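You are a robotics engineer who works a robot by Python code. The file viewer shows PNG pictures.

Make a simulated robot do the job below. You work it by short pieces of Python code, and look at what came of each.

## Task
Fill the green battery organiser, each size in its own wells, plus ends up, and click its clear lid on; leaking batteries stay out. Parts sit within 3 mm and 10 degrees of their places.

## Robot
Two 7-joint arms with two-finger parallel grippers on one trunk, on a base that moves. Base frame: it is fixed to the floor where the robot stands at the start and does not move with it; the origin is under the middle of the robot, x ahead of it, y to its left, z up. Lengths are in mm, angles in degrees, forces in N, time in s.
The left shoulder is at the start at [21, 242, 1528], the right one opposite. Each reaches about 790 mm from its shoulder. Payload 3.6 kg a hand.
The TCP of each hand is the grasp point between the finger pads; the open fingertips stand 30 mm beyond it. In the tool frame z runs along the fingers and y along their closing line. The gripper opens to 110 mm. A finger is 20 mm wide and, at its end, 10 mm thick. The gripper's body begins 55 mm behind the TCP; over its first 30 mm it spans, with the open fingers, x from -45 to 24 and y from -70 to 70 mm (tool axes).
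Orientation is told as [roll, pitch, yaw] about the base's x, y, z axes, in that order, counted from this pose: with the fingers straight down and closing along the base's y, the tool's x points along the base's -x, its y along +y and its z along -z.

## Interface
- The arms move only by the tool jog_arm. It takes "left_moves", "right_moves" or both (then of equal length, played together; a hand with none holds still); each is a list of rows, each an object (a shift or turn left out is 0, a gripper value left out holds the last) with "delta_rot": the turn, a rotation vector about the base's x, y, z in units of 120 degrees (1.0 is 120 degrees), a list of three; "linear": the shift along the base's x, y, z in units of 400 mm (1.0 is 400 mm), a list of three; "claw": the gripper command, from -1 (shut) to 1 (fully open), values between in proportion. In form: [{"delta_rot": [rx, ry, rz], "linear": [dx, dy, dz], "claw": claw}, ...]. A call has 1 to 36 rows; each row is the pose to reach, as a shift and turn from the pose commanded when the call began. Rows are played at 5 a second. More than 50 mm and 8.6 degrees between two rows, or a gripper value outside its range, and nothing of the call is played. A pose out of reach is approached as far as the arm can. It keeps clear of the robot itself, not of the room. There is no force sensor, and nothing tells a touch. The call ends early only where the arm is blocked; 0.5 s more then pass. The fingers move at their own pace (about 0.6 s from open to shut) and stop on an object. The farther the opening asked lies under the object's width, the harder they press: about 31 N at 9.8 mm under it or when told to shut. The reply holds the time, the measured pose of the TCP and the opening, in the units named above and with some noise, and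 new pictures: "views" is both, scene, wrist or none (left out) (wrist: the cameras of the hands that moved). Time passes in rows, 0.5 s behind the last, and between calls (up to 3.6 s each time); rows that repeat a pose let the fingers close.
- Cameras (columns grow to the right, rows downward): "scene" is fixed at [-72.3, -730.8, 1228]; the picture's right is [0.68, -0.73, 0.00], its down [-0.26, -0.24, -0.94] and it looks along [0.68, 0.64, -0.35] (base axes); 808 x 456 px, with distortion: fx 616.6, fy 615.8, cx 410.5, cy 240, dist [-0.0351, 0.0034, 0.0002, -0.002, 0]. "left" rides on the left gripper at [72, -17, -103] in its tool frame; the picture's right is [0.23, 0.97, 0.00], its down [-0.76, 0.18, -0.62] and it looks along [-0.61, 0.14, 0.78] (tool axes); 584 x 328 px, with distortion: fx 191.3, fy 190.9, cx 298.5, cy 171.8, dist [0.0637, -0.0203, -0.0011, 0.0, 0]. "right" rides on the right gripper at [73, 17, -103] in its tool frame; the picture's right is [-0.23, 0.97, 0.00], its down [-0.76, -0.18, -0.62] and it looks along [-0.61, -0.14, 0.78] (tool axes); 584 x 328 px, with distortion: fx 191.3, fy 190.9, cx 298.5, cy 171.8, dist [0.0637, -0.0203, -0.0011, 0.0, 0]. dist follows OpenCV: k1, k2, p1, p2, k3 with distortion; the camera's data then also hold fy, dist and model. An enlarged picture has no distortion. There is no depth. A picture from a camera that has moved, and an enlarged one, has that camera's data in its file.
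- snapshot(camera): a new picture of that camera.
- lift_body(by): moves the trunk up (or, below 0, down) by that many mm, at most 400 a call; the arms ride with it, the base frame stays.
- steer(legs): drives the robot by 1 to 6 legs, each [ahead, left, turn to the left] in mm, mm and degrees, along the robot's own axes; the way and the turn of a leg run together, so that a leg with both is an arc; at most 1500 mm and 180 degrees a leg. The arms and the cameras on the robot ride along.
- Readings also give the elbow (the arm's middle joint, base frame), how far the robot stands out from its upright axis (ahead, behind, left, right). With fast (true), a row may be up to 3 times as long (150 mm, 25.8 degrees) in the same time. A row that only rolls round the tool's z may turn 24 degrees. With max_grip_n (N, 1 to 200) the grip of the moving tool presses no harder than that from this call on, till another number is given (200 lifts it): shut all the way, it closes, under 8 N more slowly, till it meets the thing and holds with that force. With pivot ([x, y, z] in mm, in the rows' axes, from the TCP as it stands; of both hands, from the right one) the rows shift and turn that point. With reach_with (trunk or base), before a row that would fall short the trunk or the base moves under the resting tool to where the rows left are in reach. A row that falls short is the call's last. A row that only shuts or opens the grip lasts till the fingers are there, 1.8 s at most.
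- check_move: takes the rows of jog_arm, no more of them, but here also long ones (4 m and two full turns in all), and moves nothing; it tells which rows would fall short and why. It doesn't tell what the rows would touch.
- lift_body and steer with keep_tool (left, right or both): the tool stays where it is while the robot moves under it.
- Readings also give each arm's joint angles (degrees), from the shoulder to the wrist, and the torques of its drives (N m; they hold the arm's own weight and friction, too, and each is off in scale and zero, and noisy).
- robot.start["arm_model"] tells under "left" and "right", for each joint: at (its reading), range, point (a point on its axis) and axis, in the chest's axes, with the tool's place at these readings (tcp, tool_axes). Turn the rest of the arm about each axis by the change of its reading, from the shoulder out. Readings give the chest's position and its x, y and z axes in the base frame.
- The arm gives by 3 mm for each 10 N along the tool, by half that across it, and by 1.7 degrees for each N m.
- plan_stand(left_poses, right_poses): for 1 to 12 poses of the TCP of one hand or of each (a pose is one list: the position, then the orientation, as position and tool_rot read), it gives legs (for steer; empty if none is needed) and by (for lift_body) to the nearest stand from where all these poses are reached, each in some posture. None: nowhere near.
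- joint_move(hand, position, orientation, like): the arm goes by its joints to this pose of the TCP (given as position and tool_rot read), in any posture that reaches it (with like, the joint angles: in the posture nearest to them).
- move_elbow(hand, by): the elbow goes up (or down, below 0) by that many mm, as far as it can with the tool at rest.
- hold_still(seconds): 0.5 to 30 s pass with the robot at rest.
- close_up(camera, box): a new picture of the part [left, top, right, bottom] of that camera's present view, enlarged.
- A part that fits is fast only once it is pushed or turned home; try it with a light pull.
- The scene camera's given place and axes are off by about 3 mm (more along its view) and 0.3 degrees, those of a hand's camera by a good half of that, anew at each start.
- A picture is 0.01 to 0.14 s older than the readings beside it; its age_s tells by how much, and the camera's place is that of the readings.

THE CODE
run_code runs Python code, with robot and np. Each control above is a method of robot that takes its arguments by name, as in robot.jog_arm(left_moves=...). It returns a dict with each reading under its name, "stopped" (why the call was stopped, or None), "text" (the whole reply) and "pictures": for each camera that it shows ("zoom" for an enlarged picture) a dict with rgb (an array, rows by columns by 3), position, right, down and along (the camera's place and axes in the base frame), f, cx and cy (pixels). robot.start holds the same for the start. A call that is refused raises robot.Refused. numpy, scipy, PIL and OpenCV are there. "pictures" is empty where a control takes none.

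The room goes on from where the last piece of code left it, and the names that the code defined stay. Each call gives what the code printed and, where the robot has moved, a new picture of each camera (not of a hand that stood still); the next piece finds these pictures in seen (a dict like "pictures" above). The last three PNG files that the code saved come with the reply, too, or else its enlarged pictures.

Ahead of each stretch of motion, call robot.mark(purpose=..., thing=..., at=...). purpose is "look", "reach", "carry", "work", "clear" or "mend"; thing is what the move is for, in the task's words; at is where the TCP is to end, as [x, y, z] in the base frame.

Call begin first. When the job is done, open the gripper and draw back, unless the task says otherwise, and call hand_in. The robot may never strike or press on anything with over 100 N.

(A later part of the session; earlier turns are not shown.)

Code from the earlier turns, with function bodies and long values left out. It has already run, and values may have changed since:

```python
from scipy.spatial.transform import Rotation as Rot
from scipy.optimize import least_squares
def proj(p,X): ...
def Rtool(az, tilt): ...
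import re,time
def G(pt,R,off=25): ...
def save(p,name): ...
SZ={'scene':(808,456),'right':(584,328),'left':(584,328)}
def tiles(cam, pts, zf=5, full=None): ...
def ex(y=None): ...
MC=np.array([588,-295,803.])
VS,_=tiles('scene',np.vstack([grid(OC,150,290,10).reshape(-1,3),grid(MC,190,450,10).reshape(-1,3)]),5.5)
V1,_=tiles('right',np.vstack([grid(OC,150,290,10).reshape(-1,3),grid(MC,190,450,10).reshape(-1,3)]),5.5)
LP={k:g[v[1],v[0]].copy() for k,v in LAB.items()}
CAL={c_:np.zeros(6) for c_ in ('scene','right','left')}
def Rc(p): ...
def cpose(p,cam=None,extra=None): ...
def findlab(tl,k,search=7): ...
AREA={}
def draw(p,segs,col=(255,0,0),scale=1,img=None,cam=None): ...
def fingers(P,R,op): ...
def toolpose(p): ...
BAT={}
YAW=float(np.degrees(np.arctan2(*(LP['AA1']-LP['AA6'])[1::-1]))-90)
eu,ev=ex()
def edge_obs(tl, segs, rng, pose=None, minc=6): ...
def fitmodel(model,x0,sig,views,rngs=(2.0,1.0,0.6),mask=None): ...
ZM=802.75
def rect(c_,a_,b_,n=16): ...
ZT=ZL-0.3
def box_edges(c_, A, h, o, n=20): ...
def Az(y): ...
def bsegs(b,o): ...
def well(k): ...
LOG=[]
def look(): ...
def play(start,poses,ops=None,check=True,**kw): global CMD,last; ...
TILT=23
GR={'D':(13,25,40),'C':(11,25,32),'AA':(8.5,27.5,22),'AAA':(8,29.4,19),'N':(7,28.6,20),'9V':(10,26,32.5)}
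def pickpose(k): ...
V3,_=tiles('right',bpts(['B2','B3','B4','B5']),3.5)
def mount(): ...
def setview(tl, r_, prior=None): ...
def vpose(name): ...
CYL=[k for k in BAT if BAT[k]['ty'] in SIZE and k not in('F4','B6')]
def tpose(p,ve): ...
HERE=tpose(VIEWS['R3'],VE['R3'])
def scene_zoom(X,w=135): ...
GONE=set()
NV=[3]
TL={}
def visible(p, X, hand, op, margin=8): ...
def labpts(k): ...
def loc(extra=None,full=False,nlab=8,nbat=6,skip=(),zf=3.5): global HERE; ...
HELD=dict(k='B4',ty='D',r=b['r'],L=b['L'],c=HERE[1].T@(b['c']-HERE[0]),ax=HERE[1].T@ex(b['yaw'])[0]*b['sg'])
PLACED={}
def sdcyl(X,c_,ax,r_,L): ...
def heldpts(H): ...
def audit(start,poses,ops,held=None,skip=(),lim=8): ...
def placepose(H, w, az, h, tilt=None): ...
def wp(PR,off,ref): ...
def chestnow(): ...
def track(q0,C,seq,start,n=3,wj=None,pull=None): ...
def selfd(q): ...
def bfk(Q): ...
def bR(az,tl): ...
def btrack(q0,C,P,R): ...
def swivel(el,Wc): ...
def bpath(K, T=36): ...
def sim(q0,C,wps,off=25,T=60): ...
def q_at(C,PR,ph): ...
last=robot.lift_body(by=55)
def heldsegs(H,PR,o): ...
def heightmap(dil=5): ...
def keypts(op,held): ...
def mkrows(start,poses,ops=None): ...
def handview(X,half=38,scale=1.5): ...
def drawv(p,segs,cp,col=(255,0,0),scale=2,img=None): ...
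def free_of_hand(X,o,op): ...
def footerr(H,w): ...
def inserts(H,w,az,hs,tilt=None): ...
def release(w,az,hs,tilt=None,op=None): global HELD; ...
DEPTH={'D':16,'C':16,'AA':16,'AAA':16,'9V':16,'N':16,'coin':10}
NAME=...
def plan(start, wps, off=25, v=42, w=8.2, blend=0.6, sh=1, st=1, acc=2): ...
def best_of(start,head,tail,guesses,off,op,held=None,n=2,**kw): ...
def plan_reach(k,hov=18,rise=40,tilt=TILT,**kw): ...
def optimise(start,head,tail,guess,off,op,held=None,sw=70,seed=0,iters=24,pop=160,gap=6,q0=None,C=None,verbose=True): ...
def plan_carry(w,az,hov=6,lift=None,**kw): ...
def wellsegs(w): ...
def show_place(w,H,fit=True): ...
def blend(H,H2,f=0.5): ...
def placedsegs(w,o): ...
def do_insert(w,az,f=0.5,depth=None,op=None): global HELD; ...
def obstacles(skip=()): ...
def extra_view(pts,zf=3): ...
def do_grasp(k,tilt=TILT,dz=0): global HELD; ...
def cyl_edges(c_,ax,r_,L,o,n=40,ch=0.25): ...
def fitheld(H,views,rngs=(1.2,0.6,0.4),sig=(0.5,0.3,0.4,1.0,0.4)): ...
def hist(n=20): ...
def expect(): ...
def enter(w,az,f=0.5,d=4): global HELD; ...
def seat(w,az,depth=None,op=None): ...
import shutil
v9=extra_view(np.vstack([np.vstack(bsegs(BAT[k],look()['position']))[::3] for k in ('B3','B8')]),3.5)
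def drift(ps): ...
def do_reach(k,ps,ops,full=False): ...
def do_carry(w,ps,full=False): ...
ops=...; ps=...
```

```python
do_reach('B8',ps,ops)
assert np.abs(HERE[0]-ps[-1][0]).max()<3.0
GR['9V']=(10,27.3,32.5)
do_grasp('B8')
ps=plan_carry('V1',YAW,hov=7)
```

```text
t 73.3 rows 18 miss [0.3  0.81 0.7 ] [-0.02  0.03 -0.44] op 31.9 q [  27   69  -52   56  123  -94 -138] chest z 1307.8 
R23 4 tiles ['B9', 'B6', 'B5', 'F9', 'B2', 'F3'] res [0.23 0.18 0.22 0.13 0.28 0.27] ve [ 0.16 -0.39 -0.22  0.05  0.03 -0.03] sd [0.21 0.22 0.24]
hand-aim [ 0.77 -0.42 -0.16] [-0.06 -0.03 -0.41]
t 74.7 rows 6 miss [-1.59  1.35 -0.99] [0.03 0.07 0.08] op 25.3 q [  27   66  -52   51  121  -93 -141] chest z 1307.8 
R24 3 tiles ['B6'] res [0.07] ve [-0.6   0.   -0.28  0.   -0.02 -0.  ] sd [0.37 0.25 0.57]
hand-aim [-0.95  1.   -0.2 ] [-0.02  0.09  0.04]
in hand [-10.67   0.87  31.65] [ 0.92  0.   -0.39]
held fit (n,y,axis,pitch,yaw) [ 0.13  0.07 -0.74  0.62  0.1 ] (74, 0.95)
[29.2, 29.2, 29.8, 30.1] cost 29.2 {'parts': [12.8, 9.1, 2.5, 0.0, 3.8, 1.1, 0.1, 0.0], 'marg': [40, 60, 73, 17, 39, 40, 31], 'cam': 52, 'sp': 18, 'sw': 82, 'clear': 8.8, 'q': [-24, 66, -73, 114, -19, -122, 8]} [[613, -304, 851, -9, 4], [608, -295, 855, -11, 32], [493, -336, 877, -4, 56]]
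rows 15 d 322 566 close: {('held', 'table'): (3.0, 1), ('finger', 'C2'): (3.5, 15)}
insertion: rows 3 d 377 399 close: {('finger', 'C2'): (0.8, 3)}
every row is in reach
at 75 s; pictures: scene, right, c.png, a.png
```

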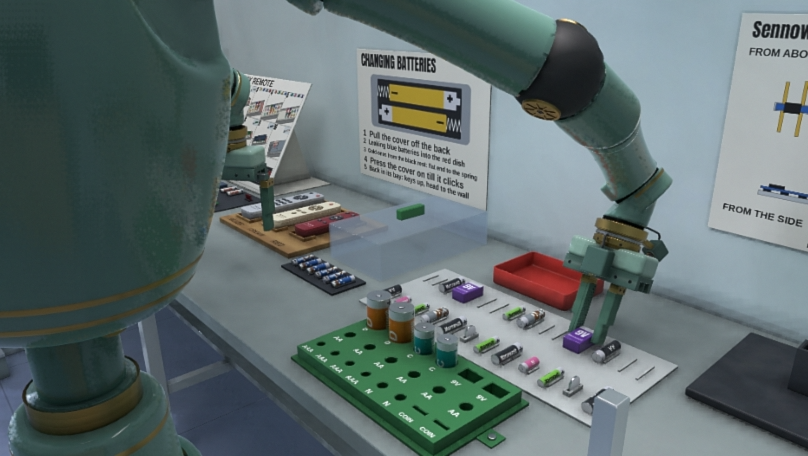

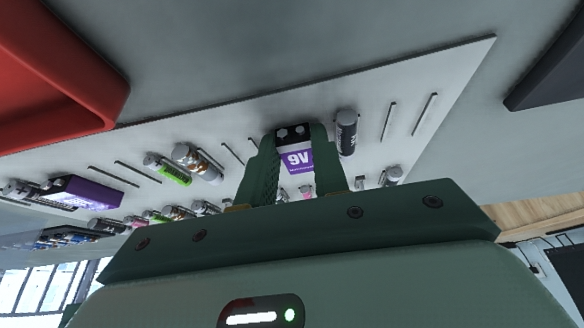

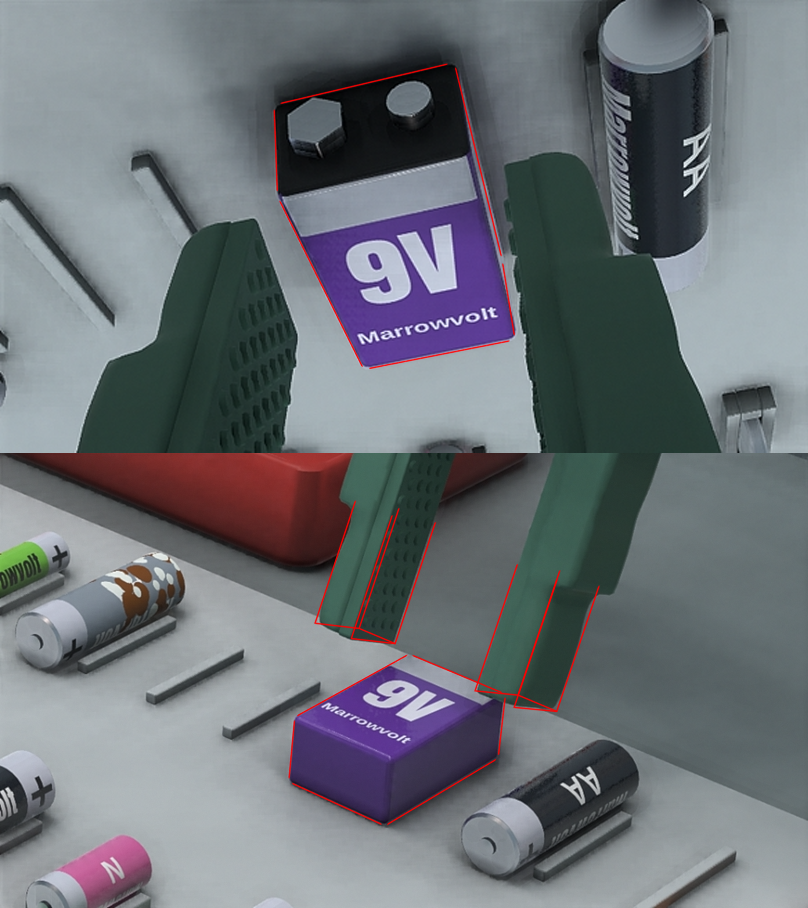

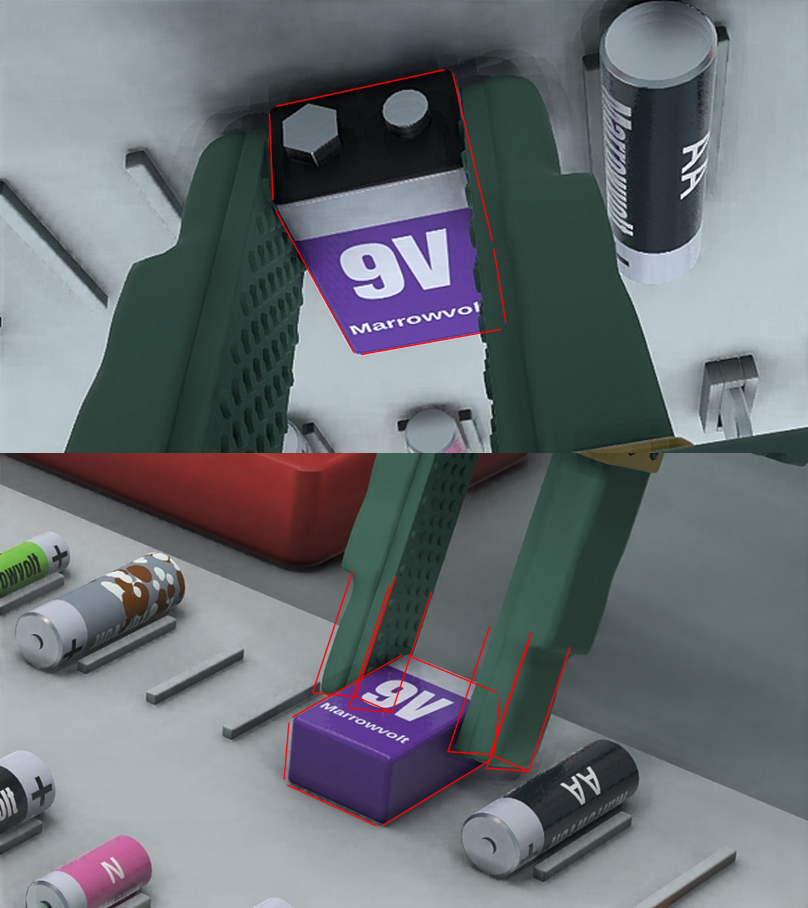

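```python
H=dict(HELD);H['ax']=HERE[1].T@eu;H['ax'][1]=0;H['ax']/=np.linalg.norm(H['ax'])
h=handview(BAT['B8']['c'],35);HELD=fitheld(H,[([h],TL['pose'])],sig=[0.7,0.2,0.7,0.05,0.1]);print(HELD['c'],HELD['ax'])
for sw_ in (60,):
    ps=plan_carry('V1',YAW,hov=7,sw=sw_)
    print(robot.check_move(right_moves=mkrows(HERE,ps+inserts(HELD,'V1',YAW,[0,-8,-16])))['text'])
    Q=track(last['right_joint angles'],chestnow(),ps+inserts(HELD,'V1',YAW,[-16])+inserts(HELD,'V2',YAW,[7,-16]),HERE)
    for q in Q[-5:]: print(q.round(0),selfd(q))
```

```text
held fit (n,y,axis,pitch,yaw) [ 0.54 -0.15 -0.75  0.01  0.01] (74, 0.99)
[-11.72  -0.1   32.97] [ 0.92  0.   -0.39]
[31.4, 31.5, 32.4, 32.6] cost 31.4 {'parts': [13.3, 9.4, 2.6, 0.0, 3.4, 1.1, 1.8, 0.0], 'marg': [38, 61, 76, 18, 39, 41, 31], 'cam': 52, 'sp': 19, 'sw': 81, 'clear': 9.3, 'q': [-27, 65, -70, 113, -21, -122, 8]} [[613, -290, 852, -3, 11], [613, -285, 856, -7, 34], [495, -335, 876, -2, 59]]
rows 16 d 327 566 close: {('finger', 'table'): (5.5, 1), ('held', 'table'): (2.5, 1), ('finger', 'C2'): (4.0, 16)}
insertion: rows 3 d 379 400 close: {('finger', 'C2'): (0.9, 1)}
every row is in reach
every row is in reach
[ -26.   67.  -70.  115.  -20. -121.    7.] (52, 82, array([ -40., -331., -355.]))
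[ -27.   66.  -70.  113.  -21. -122.    8.] (50, 81, array([ -46., -327., -363.]))
[ -24.   62.  -71.  108.  -22. -119.    8.] (53, 81, array([ -45., -327., -386.]))
[ -30.   68.  -70.  110.  -22. -121.   15.] (48, 82, array([ -70., -360., -364.]))
[ -28.   65.  -71.  104.  -23. -118.   14.] (52, 81, array([ -69., -360., -387.]))
at 75 s; pictures: scene, 537_zoom.png
```

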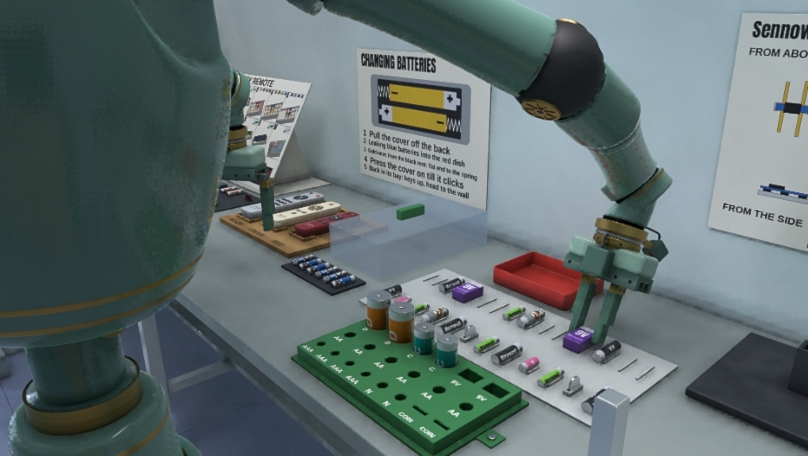

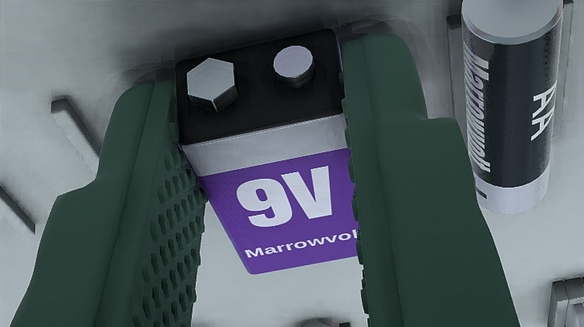

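```python
do_carry('V1',ps)
```

```text
t 78.4 rows 16 miss [-0.91  0.14 -0.86] [-0.22 -0.06 -0.07] op 25.3 q [ -28   65  -68  113  -22 -121    7] chest z 1307.8 
R25 3 tiles ['F9', 'F8', 'F10', 'F12', 'F5'] res [0.39 0.77 0.76 0.38 0.46] ve [ 0.09  0.42  0.25 -0.03 -0.   -0.03] sd [0.26 0.27 0.29]
hand-aim [-2.05  0.75 -0.69] [-0.26 -0.05 -0.08]
foot-well [-2.02  0.52  6.34] axis [-0.05  0.25]
held fit (n,y,axis,pitch,yaw) [ 0.01 -0.04  0.11 -0.02 -0.01] (66, 0.89)
foot-well [-2.02  0.56  6.45] axis [-0.03  0.25]
at 78 s; pictures: scene, right, a.png
```

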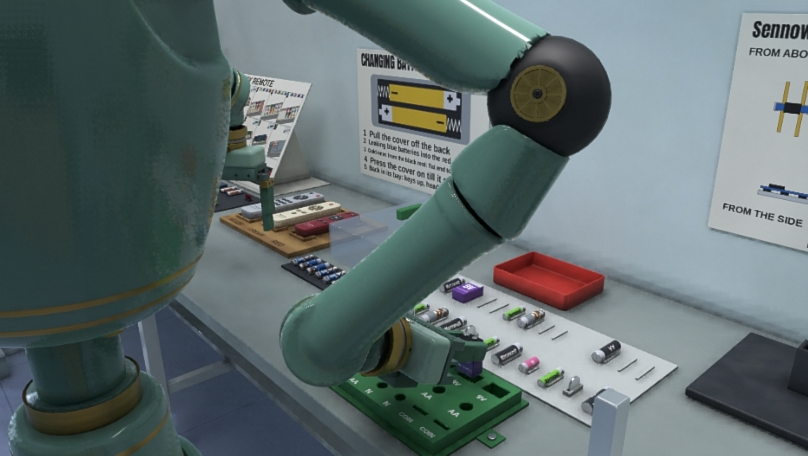

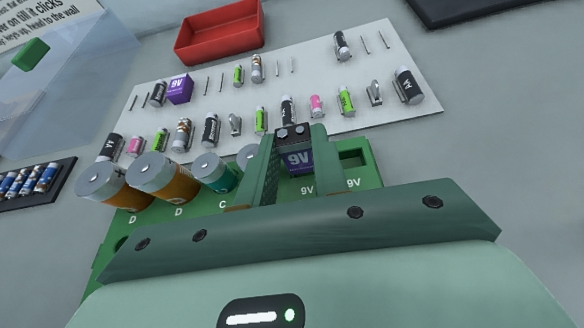

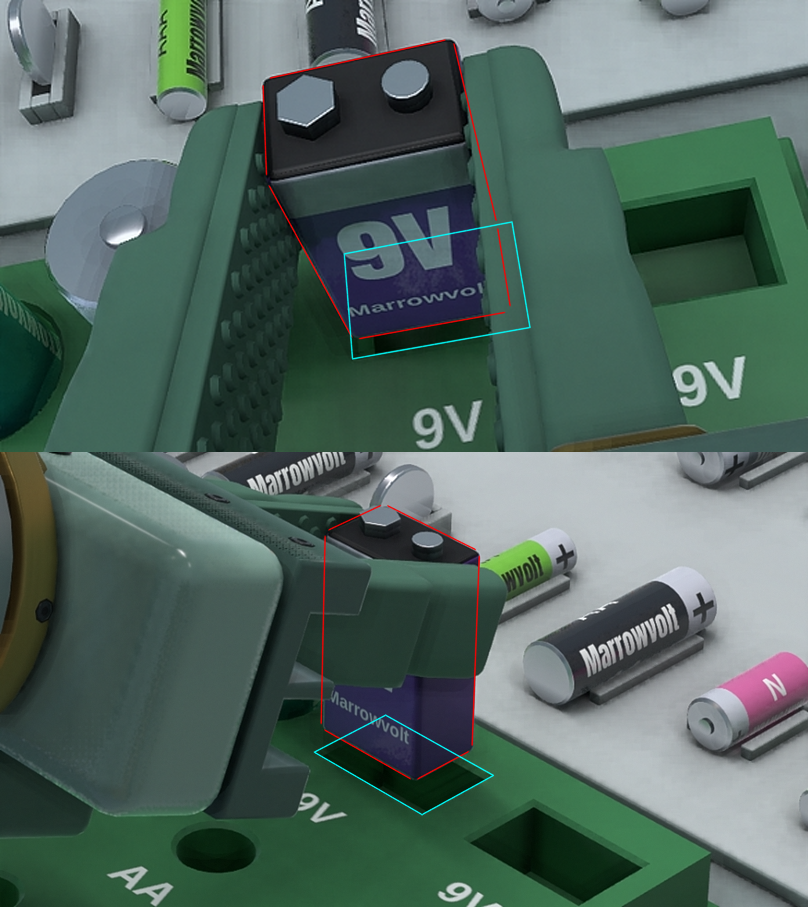

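```python
oc0=(well('D1')+well('V2'))/2-eu*44.5+ev*1.8
x,q=fitmodel(lambda x,o:rect([x[0],x[1],ZT],ex(x[2])[0]*x[3],ex(x[2])[1]*x[4],40),[oc0[0],oc0[1],YAW,70.3,130.3],[2,2,.3,1,1],[(VS,None),(V1,vpose('R1'))],(1.5,0.7,0.4));print('org',x,q);ORG=x
x,q=fitmodel(lambda x,o:rect([x[0],x[1],x[5]],ex(x[2])[0]*x[3],ex(x[2])[1]*x[4],40),[585.5,-295.5,YAW,96,215.5,ZM],[3,3,.3,3,3,.05],[(VS,None),(V1,vpose('R1'))],(3,1.2,0.5));print('mat',x,q);MAT=x
def static_segs(o):
    S_={}
    for w in LP:
        if w not in PLACED: S_['w'+w]=[s[::2] if len(s)>30 else s for s in wellsegs(w)]
    S_['org']=rect([ORG[0],ORG[1],ZT],ex(ORG[2])[0]*ORG[3],ex(ORG[2])[1]*ORG[4],50)
    S_['mat']=rect([MAT[0],MAT[1],MAT[5]],ex(MAT[2])[0]*MAT[3],ex(MAT[2])[1]*MAT[4],70)
    for k in CYL:
        if k not in GONE: S_[k]=[s[::2] for s in bsegs(BAT[k],o)]
    return S_
def unblocked(X,o,own,held=None):
    ok=np.ones(len(X),bool);Z=(o+(X-o)[None]*np.linspace(0.3,0.985,46)[:,None,None]).reshape(-1,3)
    for k,f in obstacles().items():
        if k in('table','org','left','lid','post','dish',own): continue
        ok&=f(Z).reshape(46,-1).min(0)>0.8
    if not own.startswith('w') and own!='org': ok&=obstacles()['org'](Z).reshape(46,-1).min(0)>0.5
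    if held is not None: ok&=sdcyl(Z,held[0],held[1],held[2]+1.5,held[3]+4).reshape(46,-1).min(0)>0
    return ok
def loc(extra=None,full=False,skip=(),zf=3.5,reach=215,verbose=True):
    global HERE
    NV[0]+=1;name='R%d'%NV[0];p=look();hand=toolpose(p);op=last['right_opening'];o=cpose(p)['position']
    H=HELD;held=None if H is None else (hand[0]+hand[1]@H['c'],hand[1]@H['ax'],H['r']+(3 if H['ty']=='9V' else 0),H['L'])
    def seen_(X,own): return visible(p,X,hand,op,4)&unblocked(X,o,own,held)&(np.linalg.norm(X-o,axis=1)<reach)
    S_=static_segs(o);M_={k:[seen_(s,k) for s in ss] for k,ss in S_.items()};use=[k for k in S_ if sum(m_.sum() for m_ in M_[k])>=8]
    labs=[k for k in LP if seen_((labpts(k)-LP[k])*0.9+LP[k],'wlab').all()]
    pts=[s[m_] for k in use for s,m_ in zip(S_[k],M_[k])]+[labpts(k) for k in labs]+([] if extra is None else [extra])
    tl,_=tiles('right',np.vstack(pts),zf);setview(tl,last);TL['last']=tl;R=Rc(tl[0]);P0=tl[0]['position'];e=np.zeros(6);LO_=[]
    for k in labs:
        f=findlab(tl,k,1.8)
        if f is not None and abs(f[1]/AREA[k]-1)<0.15: LO_.append((k,f[0]))
    for rng in (1.8,0.9,0.55):
        cp=cpose(tl[0],extra=e);Xm=[];Nn=[];own=[]
        for k in use:
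            for si,i,Xe,m_ in edge_obs(tl,S_[k],min(rng,0.8) if k[0]=='w' else rng,cp,minc=5):
                if M_[k][si][i] and not(k[0]=='w' and rng>1): Xm.append(S_[k][si][i]);Nn.append(Rc(cp).T@m_);own.append(k)
        Xm=np.array(Xm).reshape(-1,3);Nn=np.array(Nn).reshape(-1,3)
        def res(e,raw=False):
            E=CAL['right']+e;Rr_=R@Rot.from_rotvec(E[3:],degrees=True).as_matrix();C_=P0+R@E[:3];r1=(((Xm-C_)@Rr_)*Nn).sum(1)
            r2=np.array([(lambda X:X-d*(X@d))((LP[k]-C_)@Rr_) for k,d in LO_]).reshape(-1,3)
            if raw: return r1,r2
            rob=lambda r_,s:np.sign(r_)*np.sqrt(np.log1p((r_/s)**2))
            return np.r_[0.55*rob(r1,0.25*max(1,rng)),2.5*rob(r2.ravel(),0.25),e/[.6,.6,.6,.06,.06,.06]]
        s=least_squares(res,e);e=s.x
    r1,r2=res(e,True);sd=np.sqrt(np.diag(np.linalg.inv(s.jac.T@s.jac)))[:3]
    HERE=tpose(tl[0],e);TL['pose']=cpose(tl[0],extra=e)
    if verbose: print(name,len(tl),'tiles',len(r1),'edge pts',round(float((np.abs(r1)<0.3).mean()),2),'good;',[k for k,_ in LO_],np.linalg.norm(r2,axis=1),'ve',e,'sd',sd)
    LOG[-1]['true']=HERE;return HERE
old=HERE;t=time.time();loc(extra=HERE[0]+heldpts(HELD)@HERE[1].T);print(HERE[0]-old[0],time.time()-t);show_place('V1',HELD)
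H2=fitheld(HELD,[([TL['h']],TL['pose']),([TL['a']],None)]);footerr(H2,'V1')
```

```text
org [ 400.95 -277.84   -5.69   69.28  130.03] (175, 0.99)
mat [ 584.6  -296.28   -5.68   94.74  214.67  803.33] (237, 0.97)
R26 1 tiles 44 edge pts 1.0 good; [] [] ve [-0.68 -0.95  0.07  0.03 -0.02 -0.01] sd [0.27 0.23 0.56]
[1.33 0.37 1.01] 2.9763100147247314
foot-well [-0.65  0.89  7.37] axis [-0.1   0.23]
held fit (n,y,axis,pitch,yaw) [-0.01 -0.01  0.09 -0.03  0.04] (70, 0.9)
foot-well [-0.67  0.93  7.46] axis [-0.08  0.19]
held fit (n,y,axis,pitch,yaw) [-0.15  0.01  0.25  0.05  0.1 ] (93, 0.9)
foot-well [-0.76  0.96  7.62] axis [-0.17  0.14]
at 78 s; pictures: a.png
```

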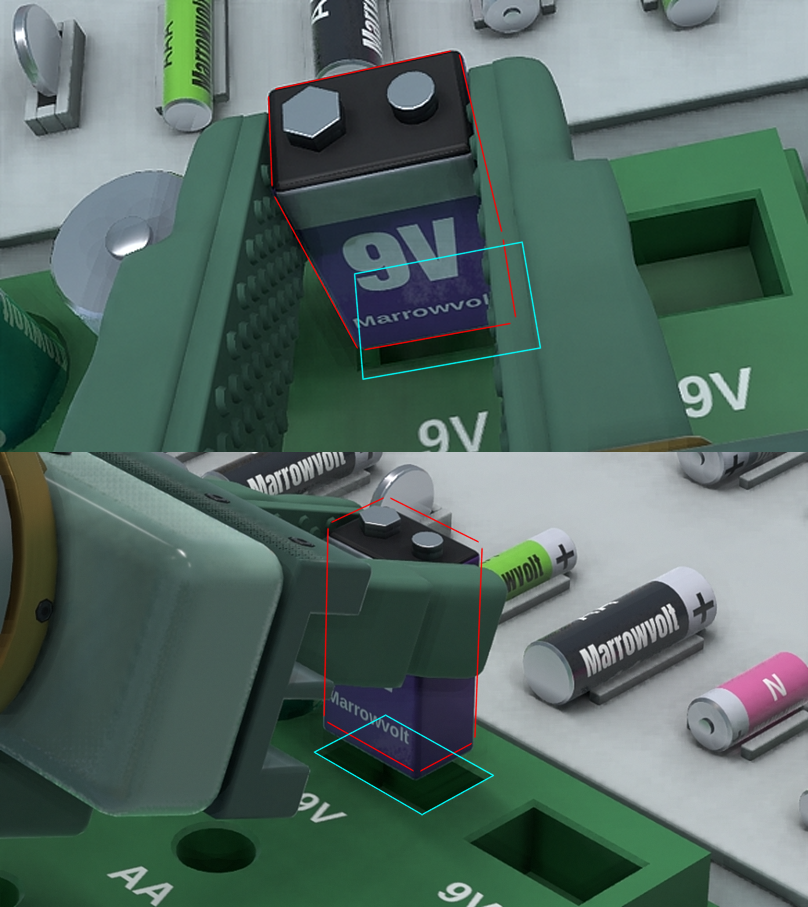

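```python
def visible(p,X,hand,op,margin=8):
    X=np.atleast_2d(X);cp=cpose(p);q={**p,**cp};W,H=SZ['right'];Y=X-cp['position'];dep=Y@cp['along']
    ok=(dep>15)&(np.hypot(Y@cp['right'],Y@cp['down'])<1.7*dep);uv=proj(q,X)
    ok&=(uv[:,0]>margin)&(uv[:,0]<W-margin)&(uv[:,1]>margin)&(uv[:,1]<H-margin)
    P,R=hand;t_,M=mount();o=t_+M@CAL['right'][:3];T=(X-P)@R;D=T-o;n=np.linalg.norm(D,axis=1)[:,None];D=D/n
    for s in np.arange(30,190,1.5):
        Z=o+D*np.minimum(s,n)
        ok&=~((Z[:,0]<24)&(Z[:,0]>-46)&(np.abs(Z[:,1])<58)&(Z[:,2]<-54.3))
        ok&=~((np.abs(Z[:,0])<11)&(np.abs(Z[:,1])>op/2-0.5)&(np.abs(Z[:,1])<op/2+np.where(Z[:,2]<2,17,12.5))&(Z[:,2]<31)&(Z[:,2]>-55))
    return ok
loc.__defaults__=(None,False,(),3.5,320,True)
loc(extra=HERE[0]+heldpts(HELD)@HERE[1].T);print(HERE[0]-old[0]);show_place('V1',HELD)
H2=fitheld(HELD,[([TL['h']],TL['pose']),([TL['a']],None)]);footerr(H2,'V1')
```

```text
R27 7 tiles 577 edge pts 0.89 good; ['D1'] [0.07] ve [ 0.02  0.61  0.87 -0.01  0.02 -0.08] sd [0.15 0.15 0.07]
[ 0.19  0.11 -0.61]
foot-well [-1.82  0.61  5.74] axis [-0.06  0.29]
held fit (n,y,axis,pitch,yaw) [ 0.01 -0.02  0.1  -0.03  0.04] (69, 0.9)
foot-well [-1.82  0.65  5.84] axis [-0.04  0.25]
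held fit (n,y,axis,pitch,yaw) [-0.05  0.03  0.2   0.11  0.07] (134, 0.96)
foot-well [-1.8   0.62  5.94] axis [-0.18  0.23]
at 78 s; pictures: a.png
```

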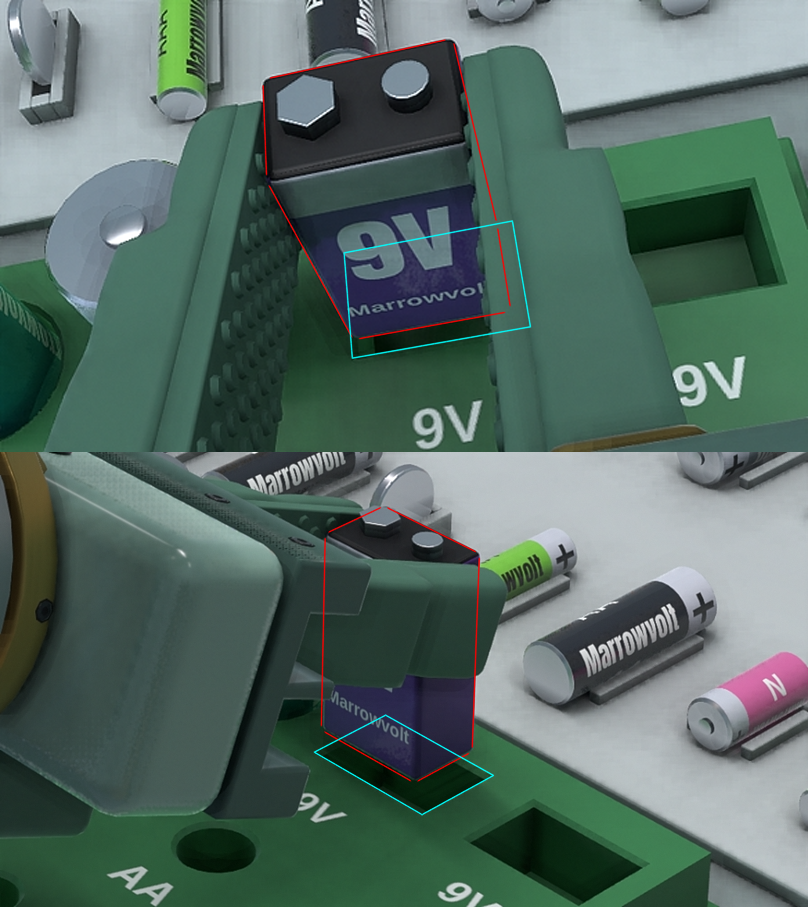

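```python
TL['H2']=H2
if enter('V1',YAW,f=1.0):
    seat('V1',YAW,op=29.6)
    ps,ops=plan_reach('B3',hov=18);print(robot.check_move(right_moves=mkrows(HERE,ps[:36]))['text'])
```

```text
t 79.8 rows 5 miss [ 1.04 -1.02 -0.63] [ 0.01  0.24 -0.01] op 25.3 q [ -27   64  -69  112  -22 -119    6] chest z 1307.8 
R28 7 tiles 664 edge pts 0.88 good; ['D1', 'D2', 'C1'] [0.01 0.05 0.11] ve [-0.62  0.71 -0.73 -0.02 -0.01  0.01] sd [0.12 0.12 0.06]
hand-aim [-0.08  0.25  0.84] [ 0.1   0.28 -0.06] torques [-0.01 -0.11  0.27 -0.45 -0.12 -0.01  0.05]
foot-well [-0.31  0.3  -3.29] axis [ 0.28 -0.1 ]
held fit (n,y,axis,pitch,yaw) [-0.13  0.01  0.08 -0.66 -0.15] (69, 0.91)
foot-well [-0.85  0.26 -3.2 ] axis [ 0.96 -0.01]
slip 0.55 OK
t 81.4 rows 6 miss [ 1.65 -1.35 -0.97] [ 0.09 -0.37  0.05] op 29.4 q [ -24   62  -71  108  -22 -119    8] chest z 1308.4 
R29 9 tiles 745 edge pts 0.86 good; ['D1', 'D2', 'C1', 'AA1'] [0.03 0.06 0.06 0.06] ve [-0.75  0.77 -1.21 -0.02  0.02  0.01] sd [0.11 0.1  0.05]
hand-aim [ 0.45 -0.67  0.22] [ 0.1  -0.37 -0.05]
[27.9, 27.9, 28.0, 28.0] cost 27.9 {'parts': [12.9, 9.0, 2.0, 0.0, 4.1, 0.0, 0.1, 0.0], 'marg': [38, 67, 75, 11, 47, 40, 63], 'cam': 51, 'sp': 15, 'sw': 65, 'clear': 17.5, 'q': [40, 51, -53, 64, 114, -105, -108]} [[491, -310, 884, -8, 54], [566, -253, 871, -9, 34], [594, -231, 862, -8, 22]]
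rows 16 d 298 540 close: {('finger', 'C2'): (2.7, 2), ('finger', 'V1'): (0.8, 1), ('finger', 'B3'): (4.1, 16)}
every row is in reach
at 81 s; pictures: scene, right, a.png, b.png
```

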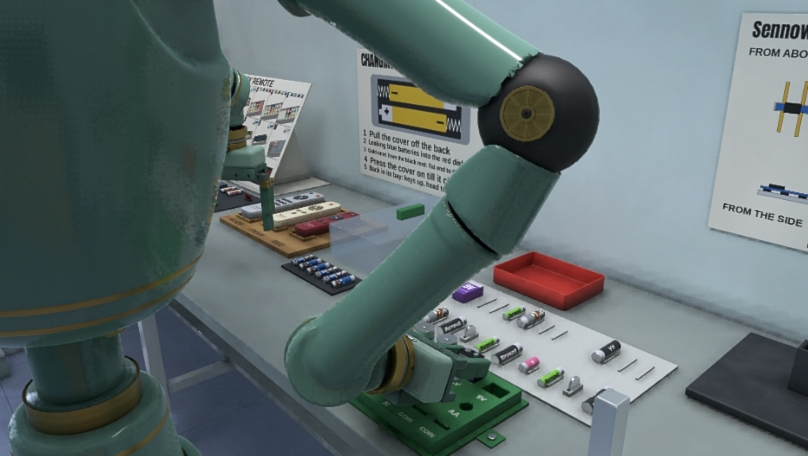

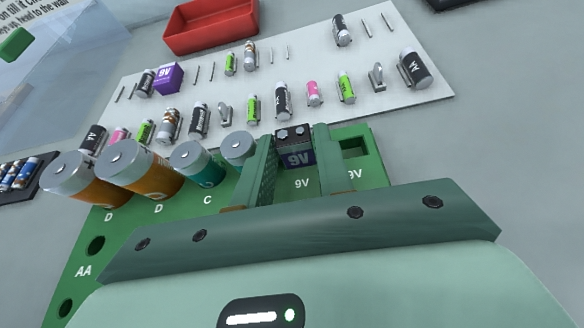

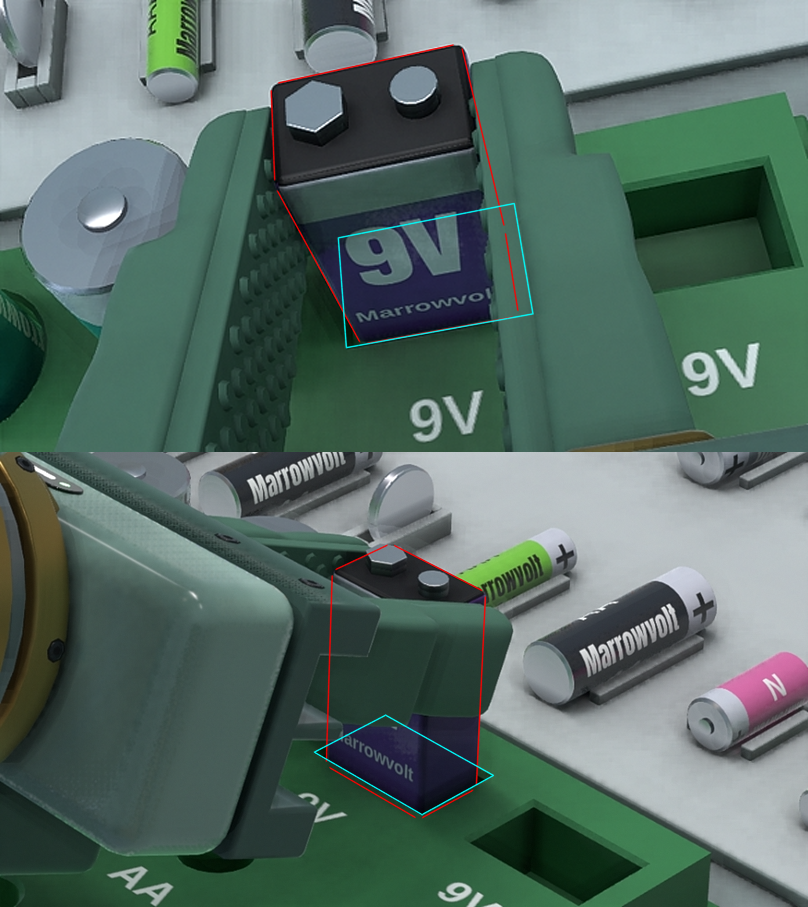

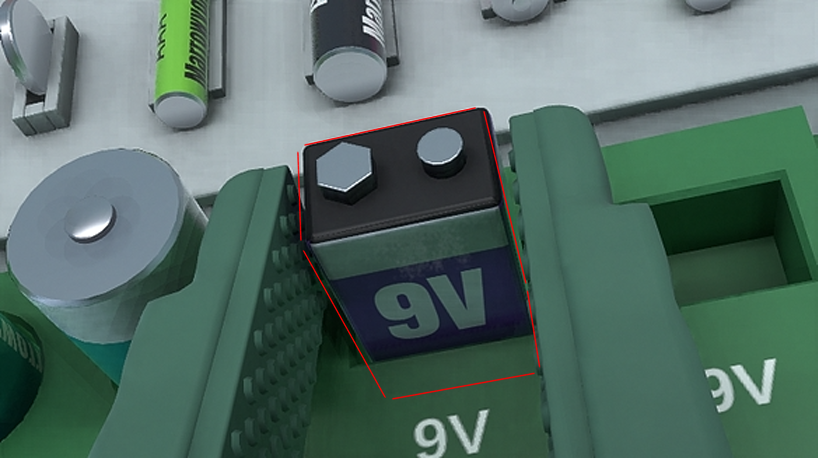

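```python
def centred(ps,w):
    # keep the fingers centred on the placed cell while they slide up past it
    y_=HERE[1][:,1];d=y_*((well(w)-HERE[0]-HERE[1][:,2]*27)*[1,1,0]@y_)
    return [(p+d*np.clip(1.6-i*0.3,0,1),r_) for i,(p,r_) in enumerate(ps)]
def drift(ps):
    de=expect()/0.3;n=len(ps);return [(p-de*min(1,max(0,(i-2)/(n*0.6))),r_) for i,(p,r_) in enumerate(ps)]
ps=centred(ps,'V1')
do_reach('B3',ps,ops)
b=BAT['B3'];x,q=fitmodel(lambda x,o:box_edges(np.r_[x[:2],b['c'][2]],Az(x[2]),b['h'],o),np.r_[b['c'][:2],YAW],[2,2,.3],[(TL['last'],TL['pose']),(VS,None)],(1.5,0.8,0.5));print('B3',x-np.r_[b['c'][:2],YAW],q);b['c'][:2]=x[:2]
assert np.abs(HERE[0]-ps[-1][0]).max()<3.0
def do_grasp(k,tilt=TILT,dz=0):
    global HELD
    gp,az,off,op=pickpose(k);b=BAT[k];aim=G(gp+[0,0,dz],Rtool(az,-tilt),off);h=HERE[0][2]-aim[0][2];de=expect()
    ps=[(aim[0]+[0,0,h*f]-de,aim[1]) for f in (0.72,0.38,0.12,0,0,0)]
    robot.mark(purpose='reach',thing=NAME[b['ty']],at=aim[0].tolist())
    play(HERE,ps,[op]*5+[0]);GONE.add(k)
    HELD=dict(k=k,ty=b['ty'],r=b['r'],L=b['L'],c=aim[1].T@(b['c']-aim[0]),ax=aim[1].T@ex(b['yaw'])[0]*b['sg'],tilt=tilt)
    loc(extra=np.vstack(bsegs(b,look()['position']))[::3])
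    print('hand-aim',HERE[0]-aim[0],Rot.from_matrix(HERE[1]@aim[1].T).as_rotvec(degrees=True))
    HELD.update(c=HERE[1].T@(b['c']-HERE[0]),ax=HERE[1].T@ex(b['yaw'])[0]*b['sg'])
    if b['ty']=='9V': HELD['h']=b['h']
    print('in hand',HELD['c'],HELD['ax']);HELD['c'][1]=0;HELD['ax'][1]=0;HELD['ax']/=np.linalg.norm(HELD['ax'])
    cp=TL['pose'];h=handview(b['c'],42 if b['r']>10 else 30);a=scene_zoom(b['c']+[0,0,10]);op=2*b['r']
    try: HELD=fitheld(HELD,[([h],cp)],sig=[0.3,0.2,0.3,0.2,0.2])
    except Exception as e: print('fit failed',e)
    i1=drawv(h,heldsegs(HELD,HERE,cp['position']),cp,scale=1.384);i2=draw(a,heldsegs(HELD,HERE,cpose(a)['position'])+fingers(*HERE,op))
    save(np.vstack([i1[:,:808],i2[:,:i1.shape[1]]]),'c.png')
do_grasp('B3')
assert abs(last['right_opening']-25.3)<1.2
ps=plan_carry('V2',YAW,hov=7,sw=66)
print(robot.check_move(right_moves=mkrows(HERE,ps+inserts(HELD,'V2',YAW,[0,-8,-16])))['text'])
```

```text
t 85.0 rows 16 miss [-0.01 -0.4   0.68] [0.   0.11 0.12] op 32.7 q [  40   51  -52   64  114 -106 -108] chest z 1308.4 
R30 7 tiles 587 edge pts 0.84 good; [] [] ve [-0.44  0.09 -0.29 -0.07  0.07 -0.14] sd [0.14 0.13 0.09]
hand-aim [0.93 0.76 0.92] [0.11 0.11 0.23]
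B3 [-0.87 -0.94  0.  ] (116, 0.87)
t 86.6 rows 6 miss [-0.35 -1.57 -1.22] [-0.08  0.23 -0.43] op 25.2 q [  39   49  -52   60  111 -103 -111] chest z 1308.4 
R31 7 tiles 504 edge pts 0.86 good; [] [] ve [-0.8  -0.13 -0.52 -0.    0.06 -0.12] sd [0.13 0.13 0.1 ]
hand-aim [ 0.61 -0.48 -0.54] [ 0.05  0.2  -0.3 ]
in hand [-12.3   -0.28  32.03] [ 0.92 -0.01 -0.39]
held fit (n,y,axis,pitch,yaw) [-0.1  -0.04 -0.07  0.   -0.01] (56, 0.93)
[29.0, 29.1, 29.4, 29.5] cost 29.0 {'parts': [14.9, 9.3, 2.5, 0.0, 1.6, 0.3, 0.6, 0.0], 'marg': [27, 65, 86, 20, 47, 46, 60], 'cam': 57, 'sp': 16, 'sw': 78, 'clear': 12.4, 'q': [-38, 67, -61, 110, -26, -116, 10]} [[638, -226, 845, 3, 11], [617, -257, 860, -1, 38], [490, -368, 879, -2, 65]]
rows 17 d 334 550 close: {('finger', 'table'): (5.2, 1), ('held', 'table'): (3.5, 1), ('held', 'V1'): (5.0, 16), ('finger', 'V1'): (5.0, 17)}
insertion: rows 3 d 393 414 close: {('finger', 'V1'): (0.7, 3)}
every row is in reach
every row is in reach
at 87 s; pictures: scene, right, c.png
```

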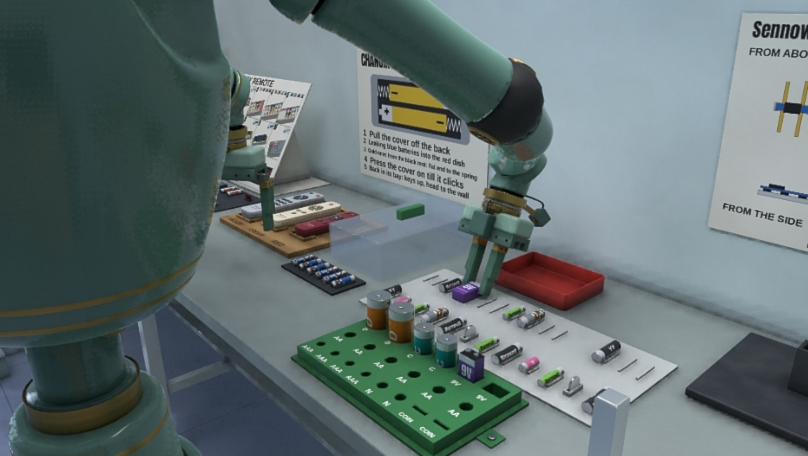

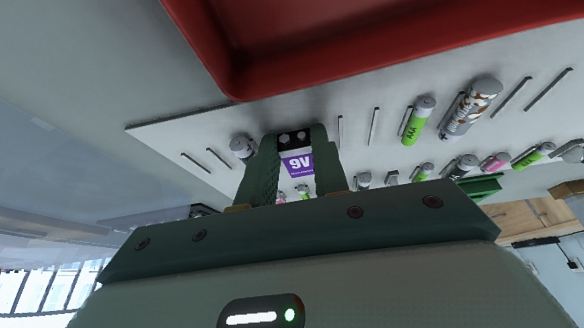

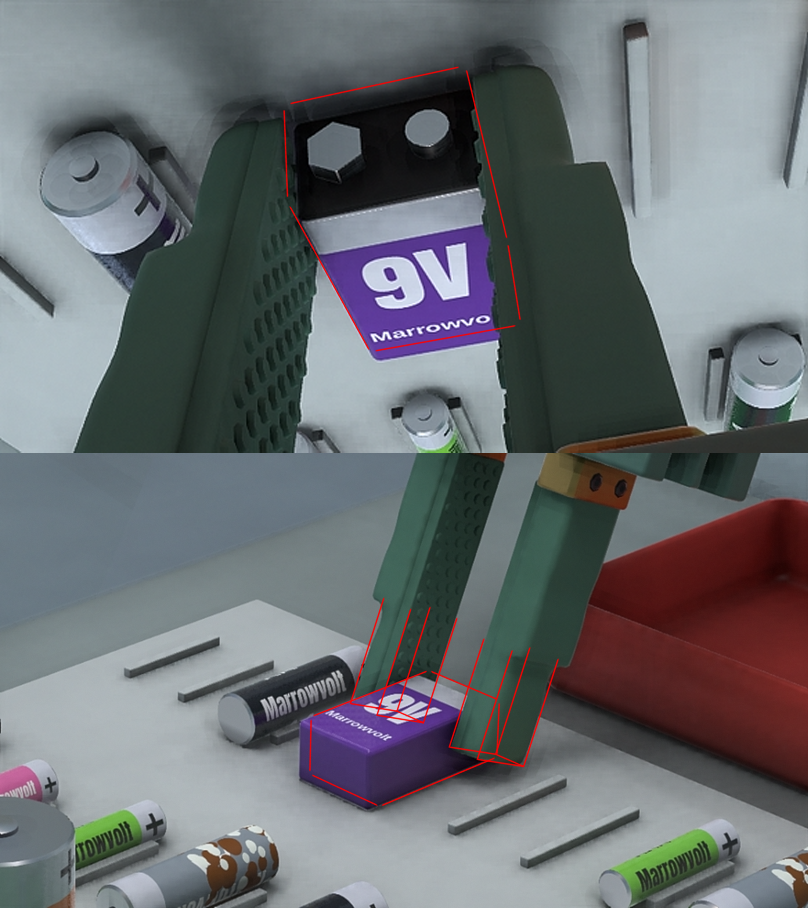

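```python
h=handview(BAT['B3']['c'],35);a=scene_zoom(BAT['B3']['c']+[0,0,10]);cp=TL['pose']
H=dict(HELD);H['c']=H['c']-H['ax']*3.2
HELD=fitheld(H,[([h],cp),([a],None)],rngs=(1.5,0.8,0.5),sig=[0.3,0.3,2,0.1,0.2]);print(HELD['c'],HELD['ax'])
i1=drawv(h,heldsegs(HELD,HERE,cp['position']),cp,scale=1.384);i2=draw(a,heldsegs(HELD,HERE,cpose(a)['position']))
save(np.vstack([i1[:,:808],i2[:,:i1.shape[1]]]),'c.png')
ps=plan_carry('V2',YAW,hov=7,sw=66)
print(robot.check_move(right_moves=mkrows(HERE,ps+inserts(HELD,'V2',YAW,[0,-8,-16])))['text'])
```

```text
held fit (n,y,axis,pitch,yaw) [-0.27  0.14 -1.02 -0.02  0.07] (154, 0.85)
[-16.39   0.08  33.38] [ 0.92  0.   -0.39]
[29.5, 29.6, 29.9, 30.0] cost 29.5 {'parts': [15.4, 9.3, 2.5, 0.0, 1.6, 0.3, 0.6, 0.0], 'marg': [26, 67, 87, 20, 47, 46, 60], 'cam': 56, 'sp': 16, 'sw': 78, 'clear': 13.3, 'q': [-39, 68, -59, 111, -27, -116, 10]} [[645, -225, 847, 4, 15], [622, -247, 862, 0, 39], [493, -368, 883, -3, 66]]
rows 18 d 335 550 close: {('finger', 'table'): (5.1, 1), ('held', 'table'): (3.7, 1), ('held', 'V1'): (5.0, 17)}
insertion: rows 3 d 389 410 close: {('finger', 'V1'): (0.5, 2)}
every row is in reach
every row is in reach
at 87 s; pictures: scene, c.png
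```

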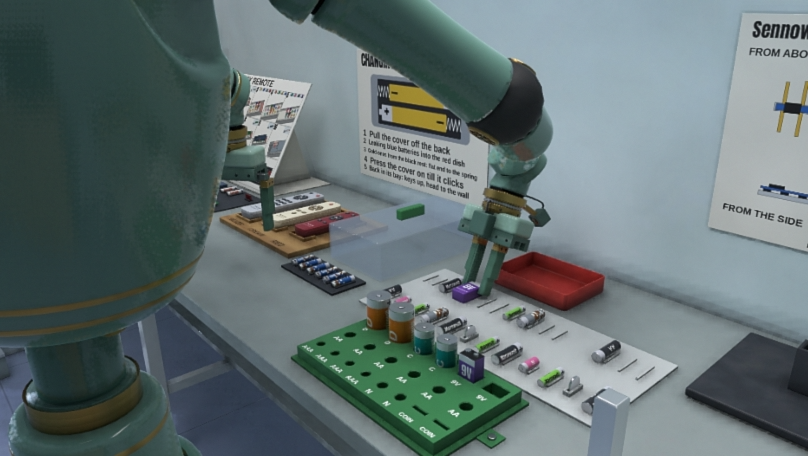

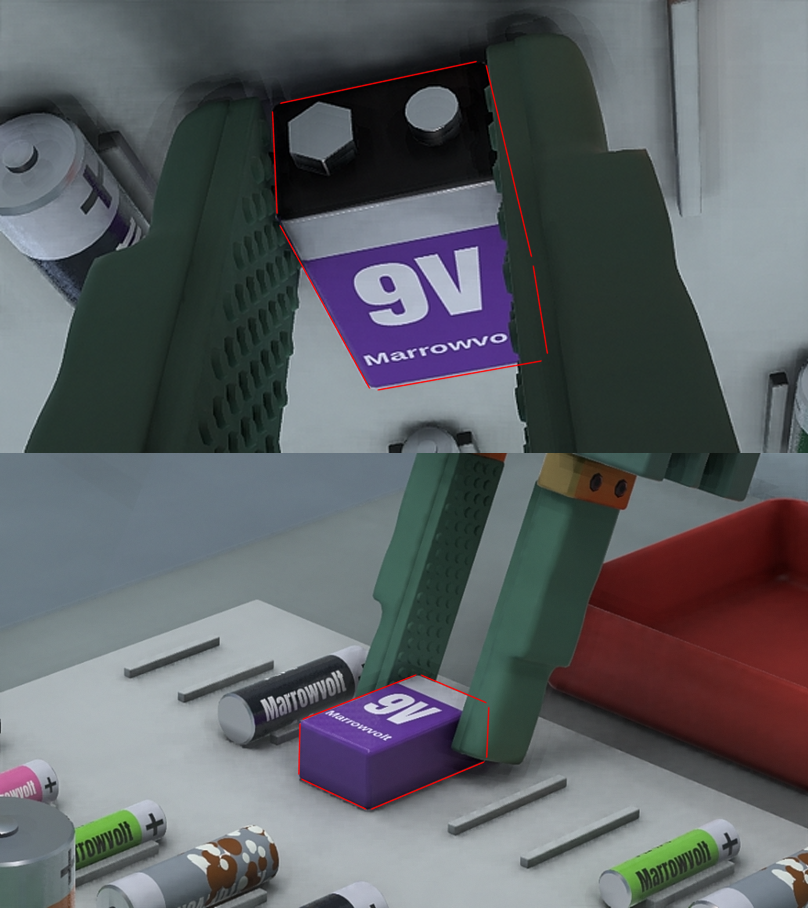

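```python
def plan_carry(w,az,hov=6.5,lift=None,drop=16,**kw):
    H=HELD;off=GR[H['ty']][1];B=BAT[H['k']]['sg']<0;g0,a0,t0=wp(HERE,off,-180 if B else 0)
    hv=wp(placepose(H,w,az,hov),off,0);lift=lift or max(25,842+H['r']*0.6-g0[2])
    tail=[(hv[0]+[0,0,drop],hv[1],hv[2]),hv];head=[(g0+[0,0,lift],a0,t0)];zc=max(hv[0][2]+drop+10,880)
    ym=(g0[1]+hv[0][1])/2;y1=hv[0][1]*0.75+g0[1]*0.25;x1=hv[0][0]+70
    if B: gs=[[([570,ym,zc-5],-85,8),([555,min(ym,-250),zc],-10,40),([x1,y1,zc+5],az*0.7,57)],[([550,ym,zc-5],-120,0),([535,ym-30,zc],-35,30),([x1,y1-20,zc+5],az*0.5,56)]]
    else: gs=[[([min(g0[0],600),ym*0.6+g0[1]*0.4,zc-12],-3,3),([min(g0[0],580),min(ym,-240),zc],8,26),([x1+10,y1,zc+5],az*0.7,52)],[([min(g0[0],575),ym-20,zc],5,25),([x1,y1-20,zc+5],az*0.7,55)]]
    wps=best_of(HERE,head,tail,gs,off,2*H['r'],H,**{'sw':76,'gap':8,**kw})
    ps=plan(HERE,wps,off);w_=audit(HERE,ps,2*H['r'],H,lim=7)[0];TL['worst']=w_
    print('insertion:',end=' ');TL['ins']=audit(ps[-1],inserts(H,w,az,[0,-8,-DEPTH[H['ty']]]),GR[H['ty']][2],lim=6)[0]
    print(robot.check_move(right_moves=mkrows(HERE,(ps+inserts(H,w,az,[-DEPTH[H['ty']]]))[:36]))['text']);return ps
ps=plan_carry('V2',YAW,sw=66,drop=20)
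do_carry('V2',ps)
TL['H2']=fitheld(HELD,[([TL['h']],TL['pose']),([TL['a']],None)]);footerr(TL['H2'],'V2')
```

```text
[30.2, 30.3, 30.6, 30.8] cost 30.2 {'parts': [15.8, 9.4, 2.7, 0.0, 1.8, 0.3, 0.5, 0.0], 'marg': [24, 67, 88, 20, 48, 46, 60], 'cam': 56, 'sp': 17, 'sw': 77, 'clear': 13.6, 'q': [-40, 67, -58, 110, -27, -115, 10]} [[643, -217, 852, 7, 25], [613, -249, 865, 1, 42], [497, -367, 884, -3, 68]]
rows 18 d 335 550 close: {('finger', 'table'): (5.2, 1), ('held', 'table'): (3.8, 1), ('held', 'V1'): (6.6, 16), ('held', 'org'): (6.5, 18)}
insertion: rows 3 d 390 410 close: {('finger', 'V1'): (0.5, 2)}
every row is in reach
t 90.5 rows 18 miss [-1.79 -0.23 -1.79] [-0.12 -0.28 -0.18] op 25.2 q [ -37   68  -61  110  -25 -118   11] chest z 1309.2 
R32 6 tiles 510 edge pts 0.86 good; ['D1', 'AA1'] [0.02 0.09] ve [ 0.24 -0.03 -1.67  0.06 -0.03 -0.12] sd [0.17 0.17 0.08]
hand-aim [-1.1  -0.21  0.32] [-0.17 -0.41 -0.13]
foot-well [-0.74 -0.38  7.  ] axis [-0.41  0.11]
held fit (n,y,axis,pitch,yaw) [ 0.14 -0.02  0.01  0.39  0.1 ] (71, 0.97)
foot-well [-0.36 -0.34  7.02] axis [-0.81  0.06]
held fit (n,y,axis,pitch,yaw) [ 0.18  0.04 -0.08  0.48 -0.42] (125, 0.91)
foot-well [-0.3  -0.72  6.93] axis [-0.84  0.57]
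at 91 s; pictures: scene, right, a.png
```

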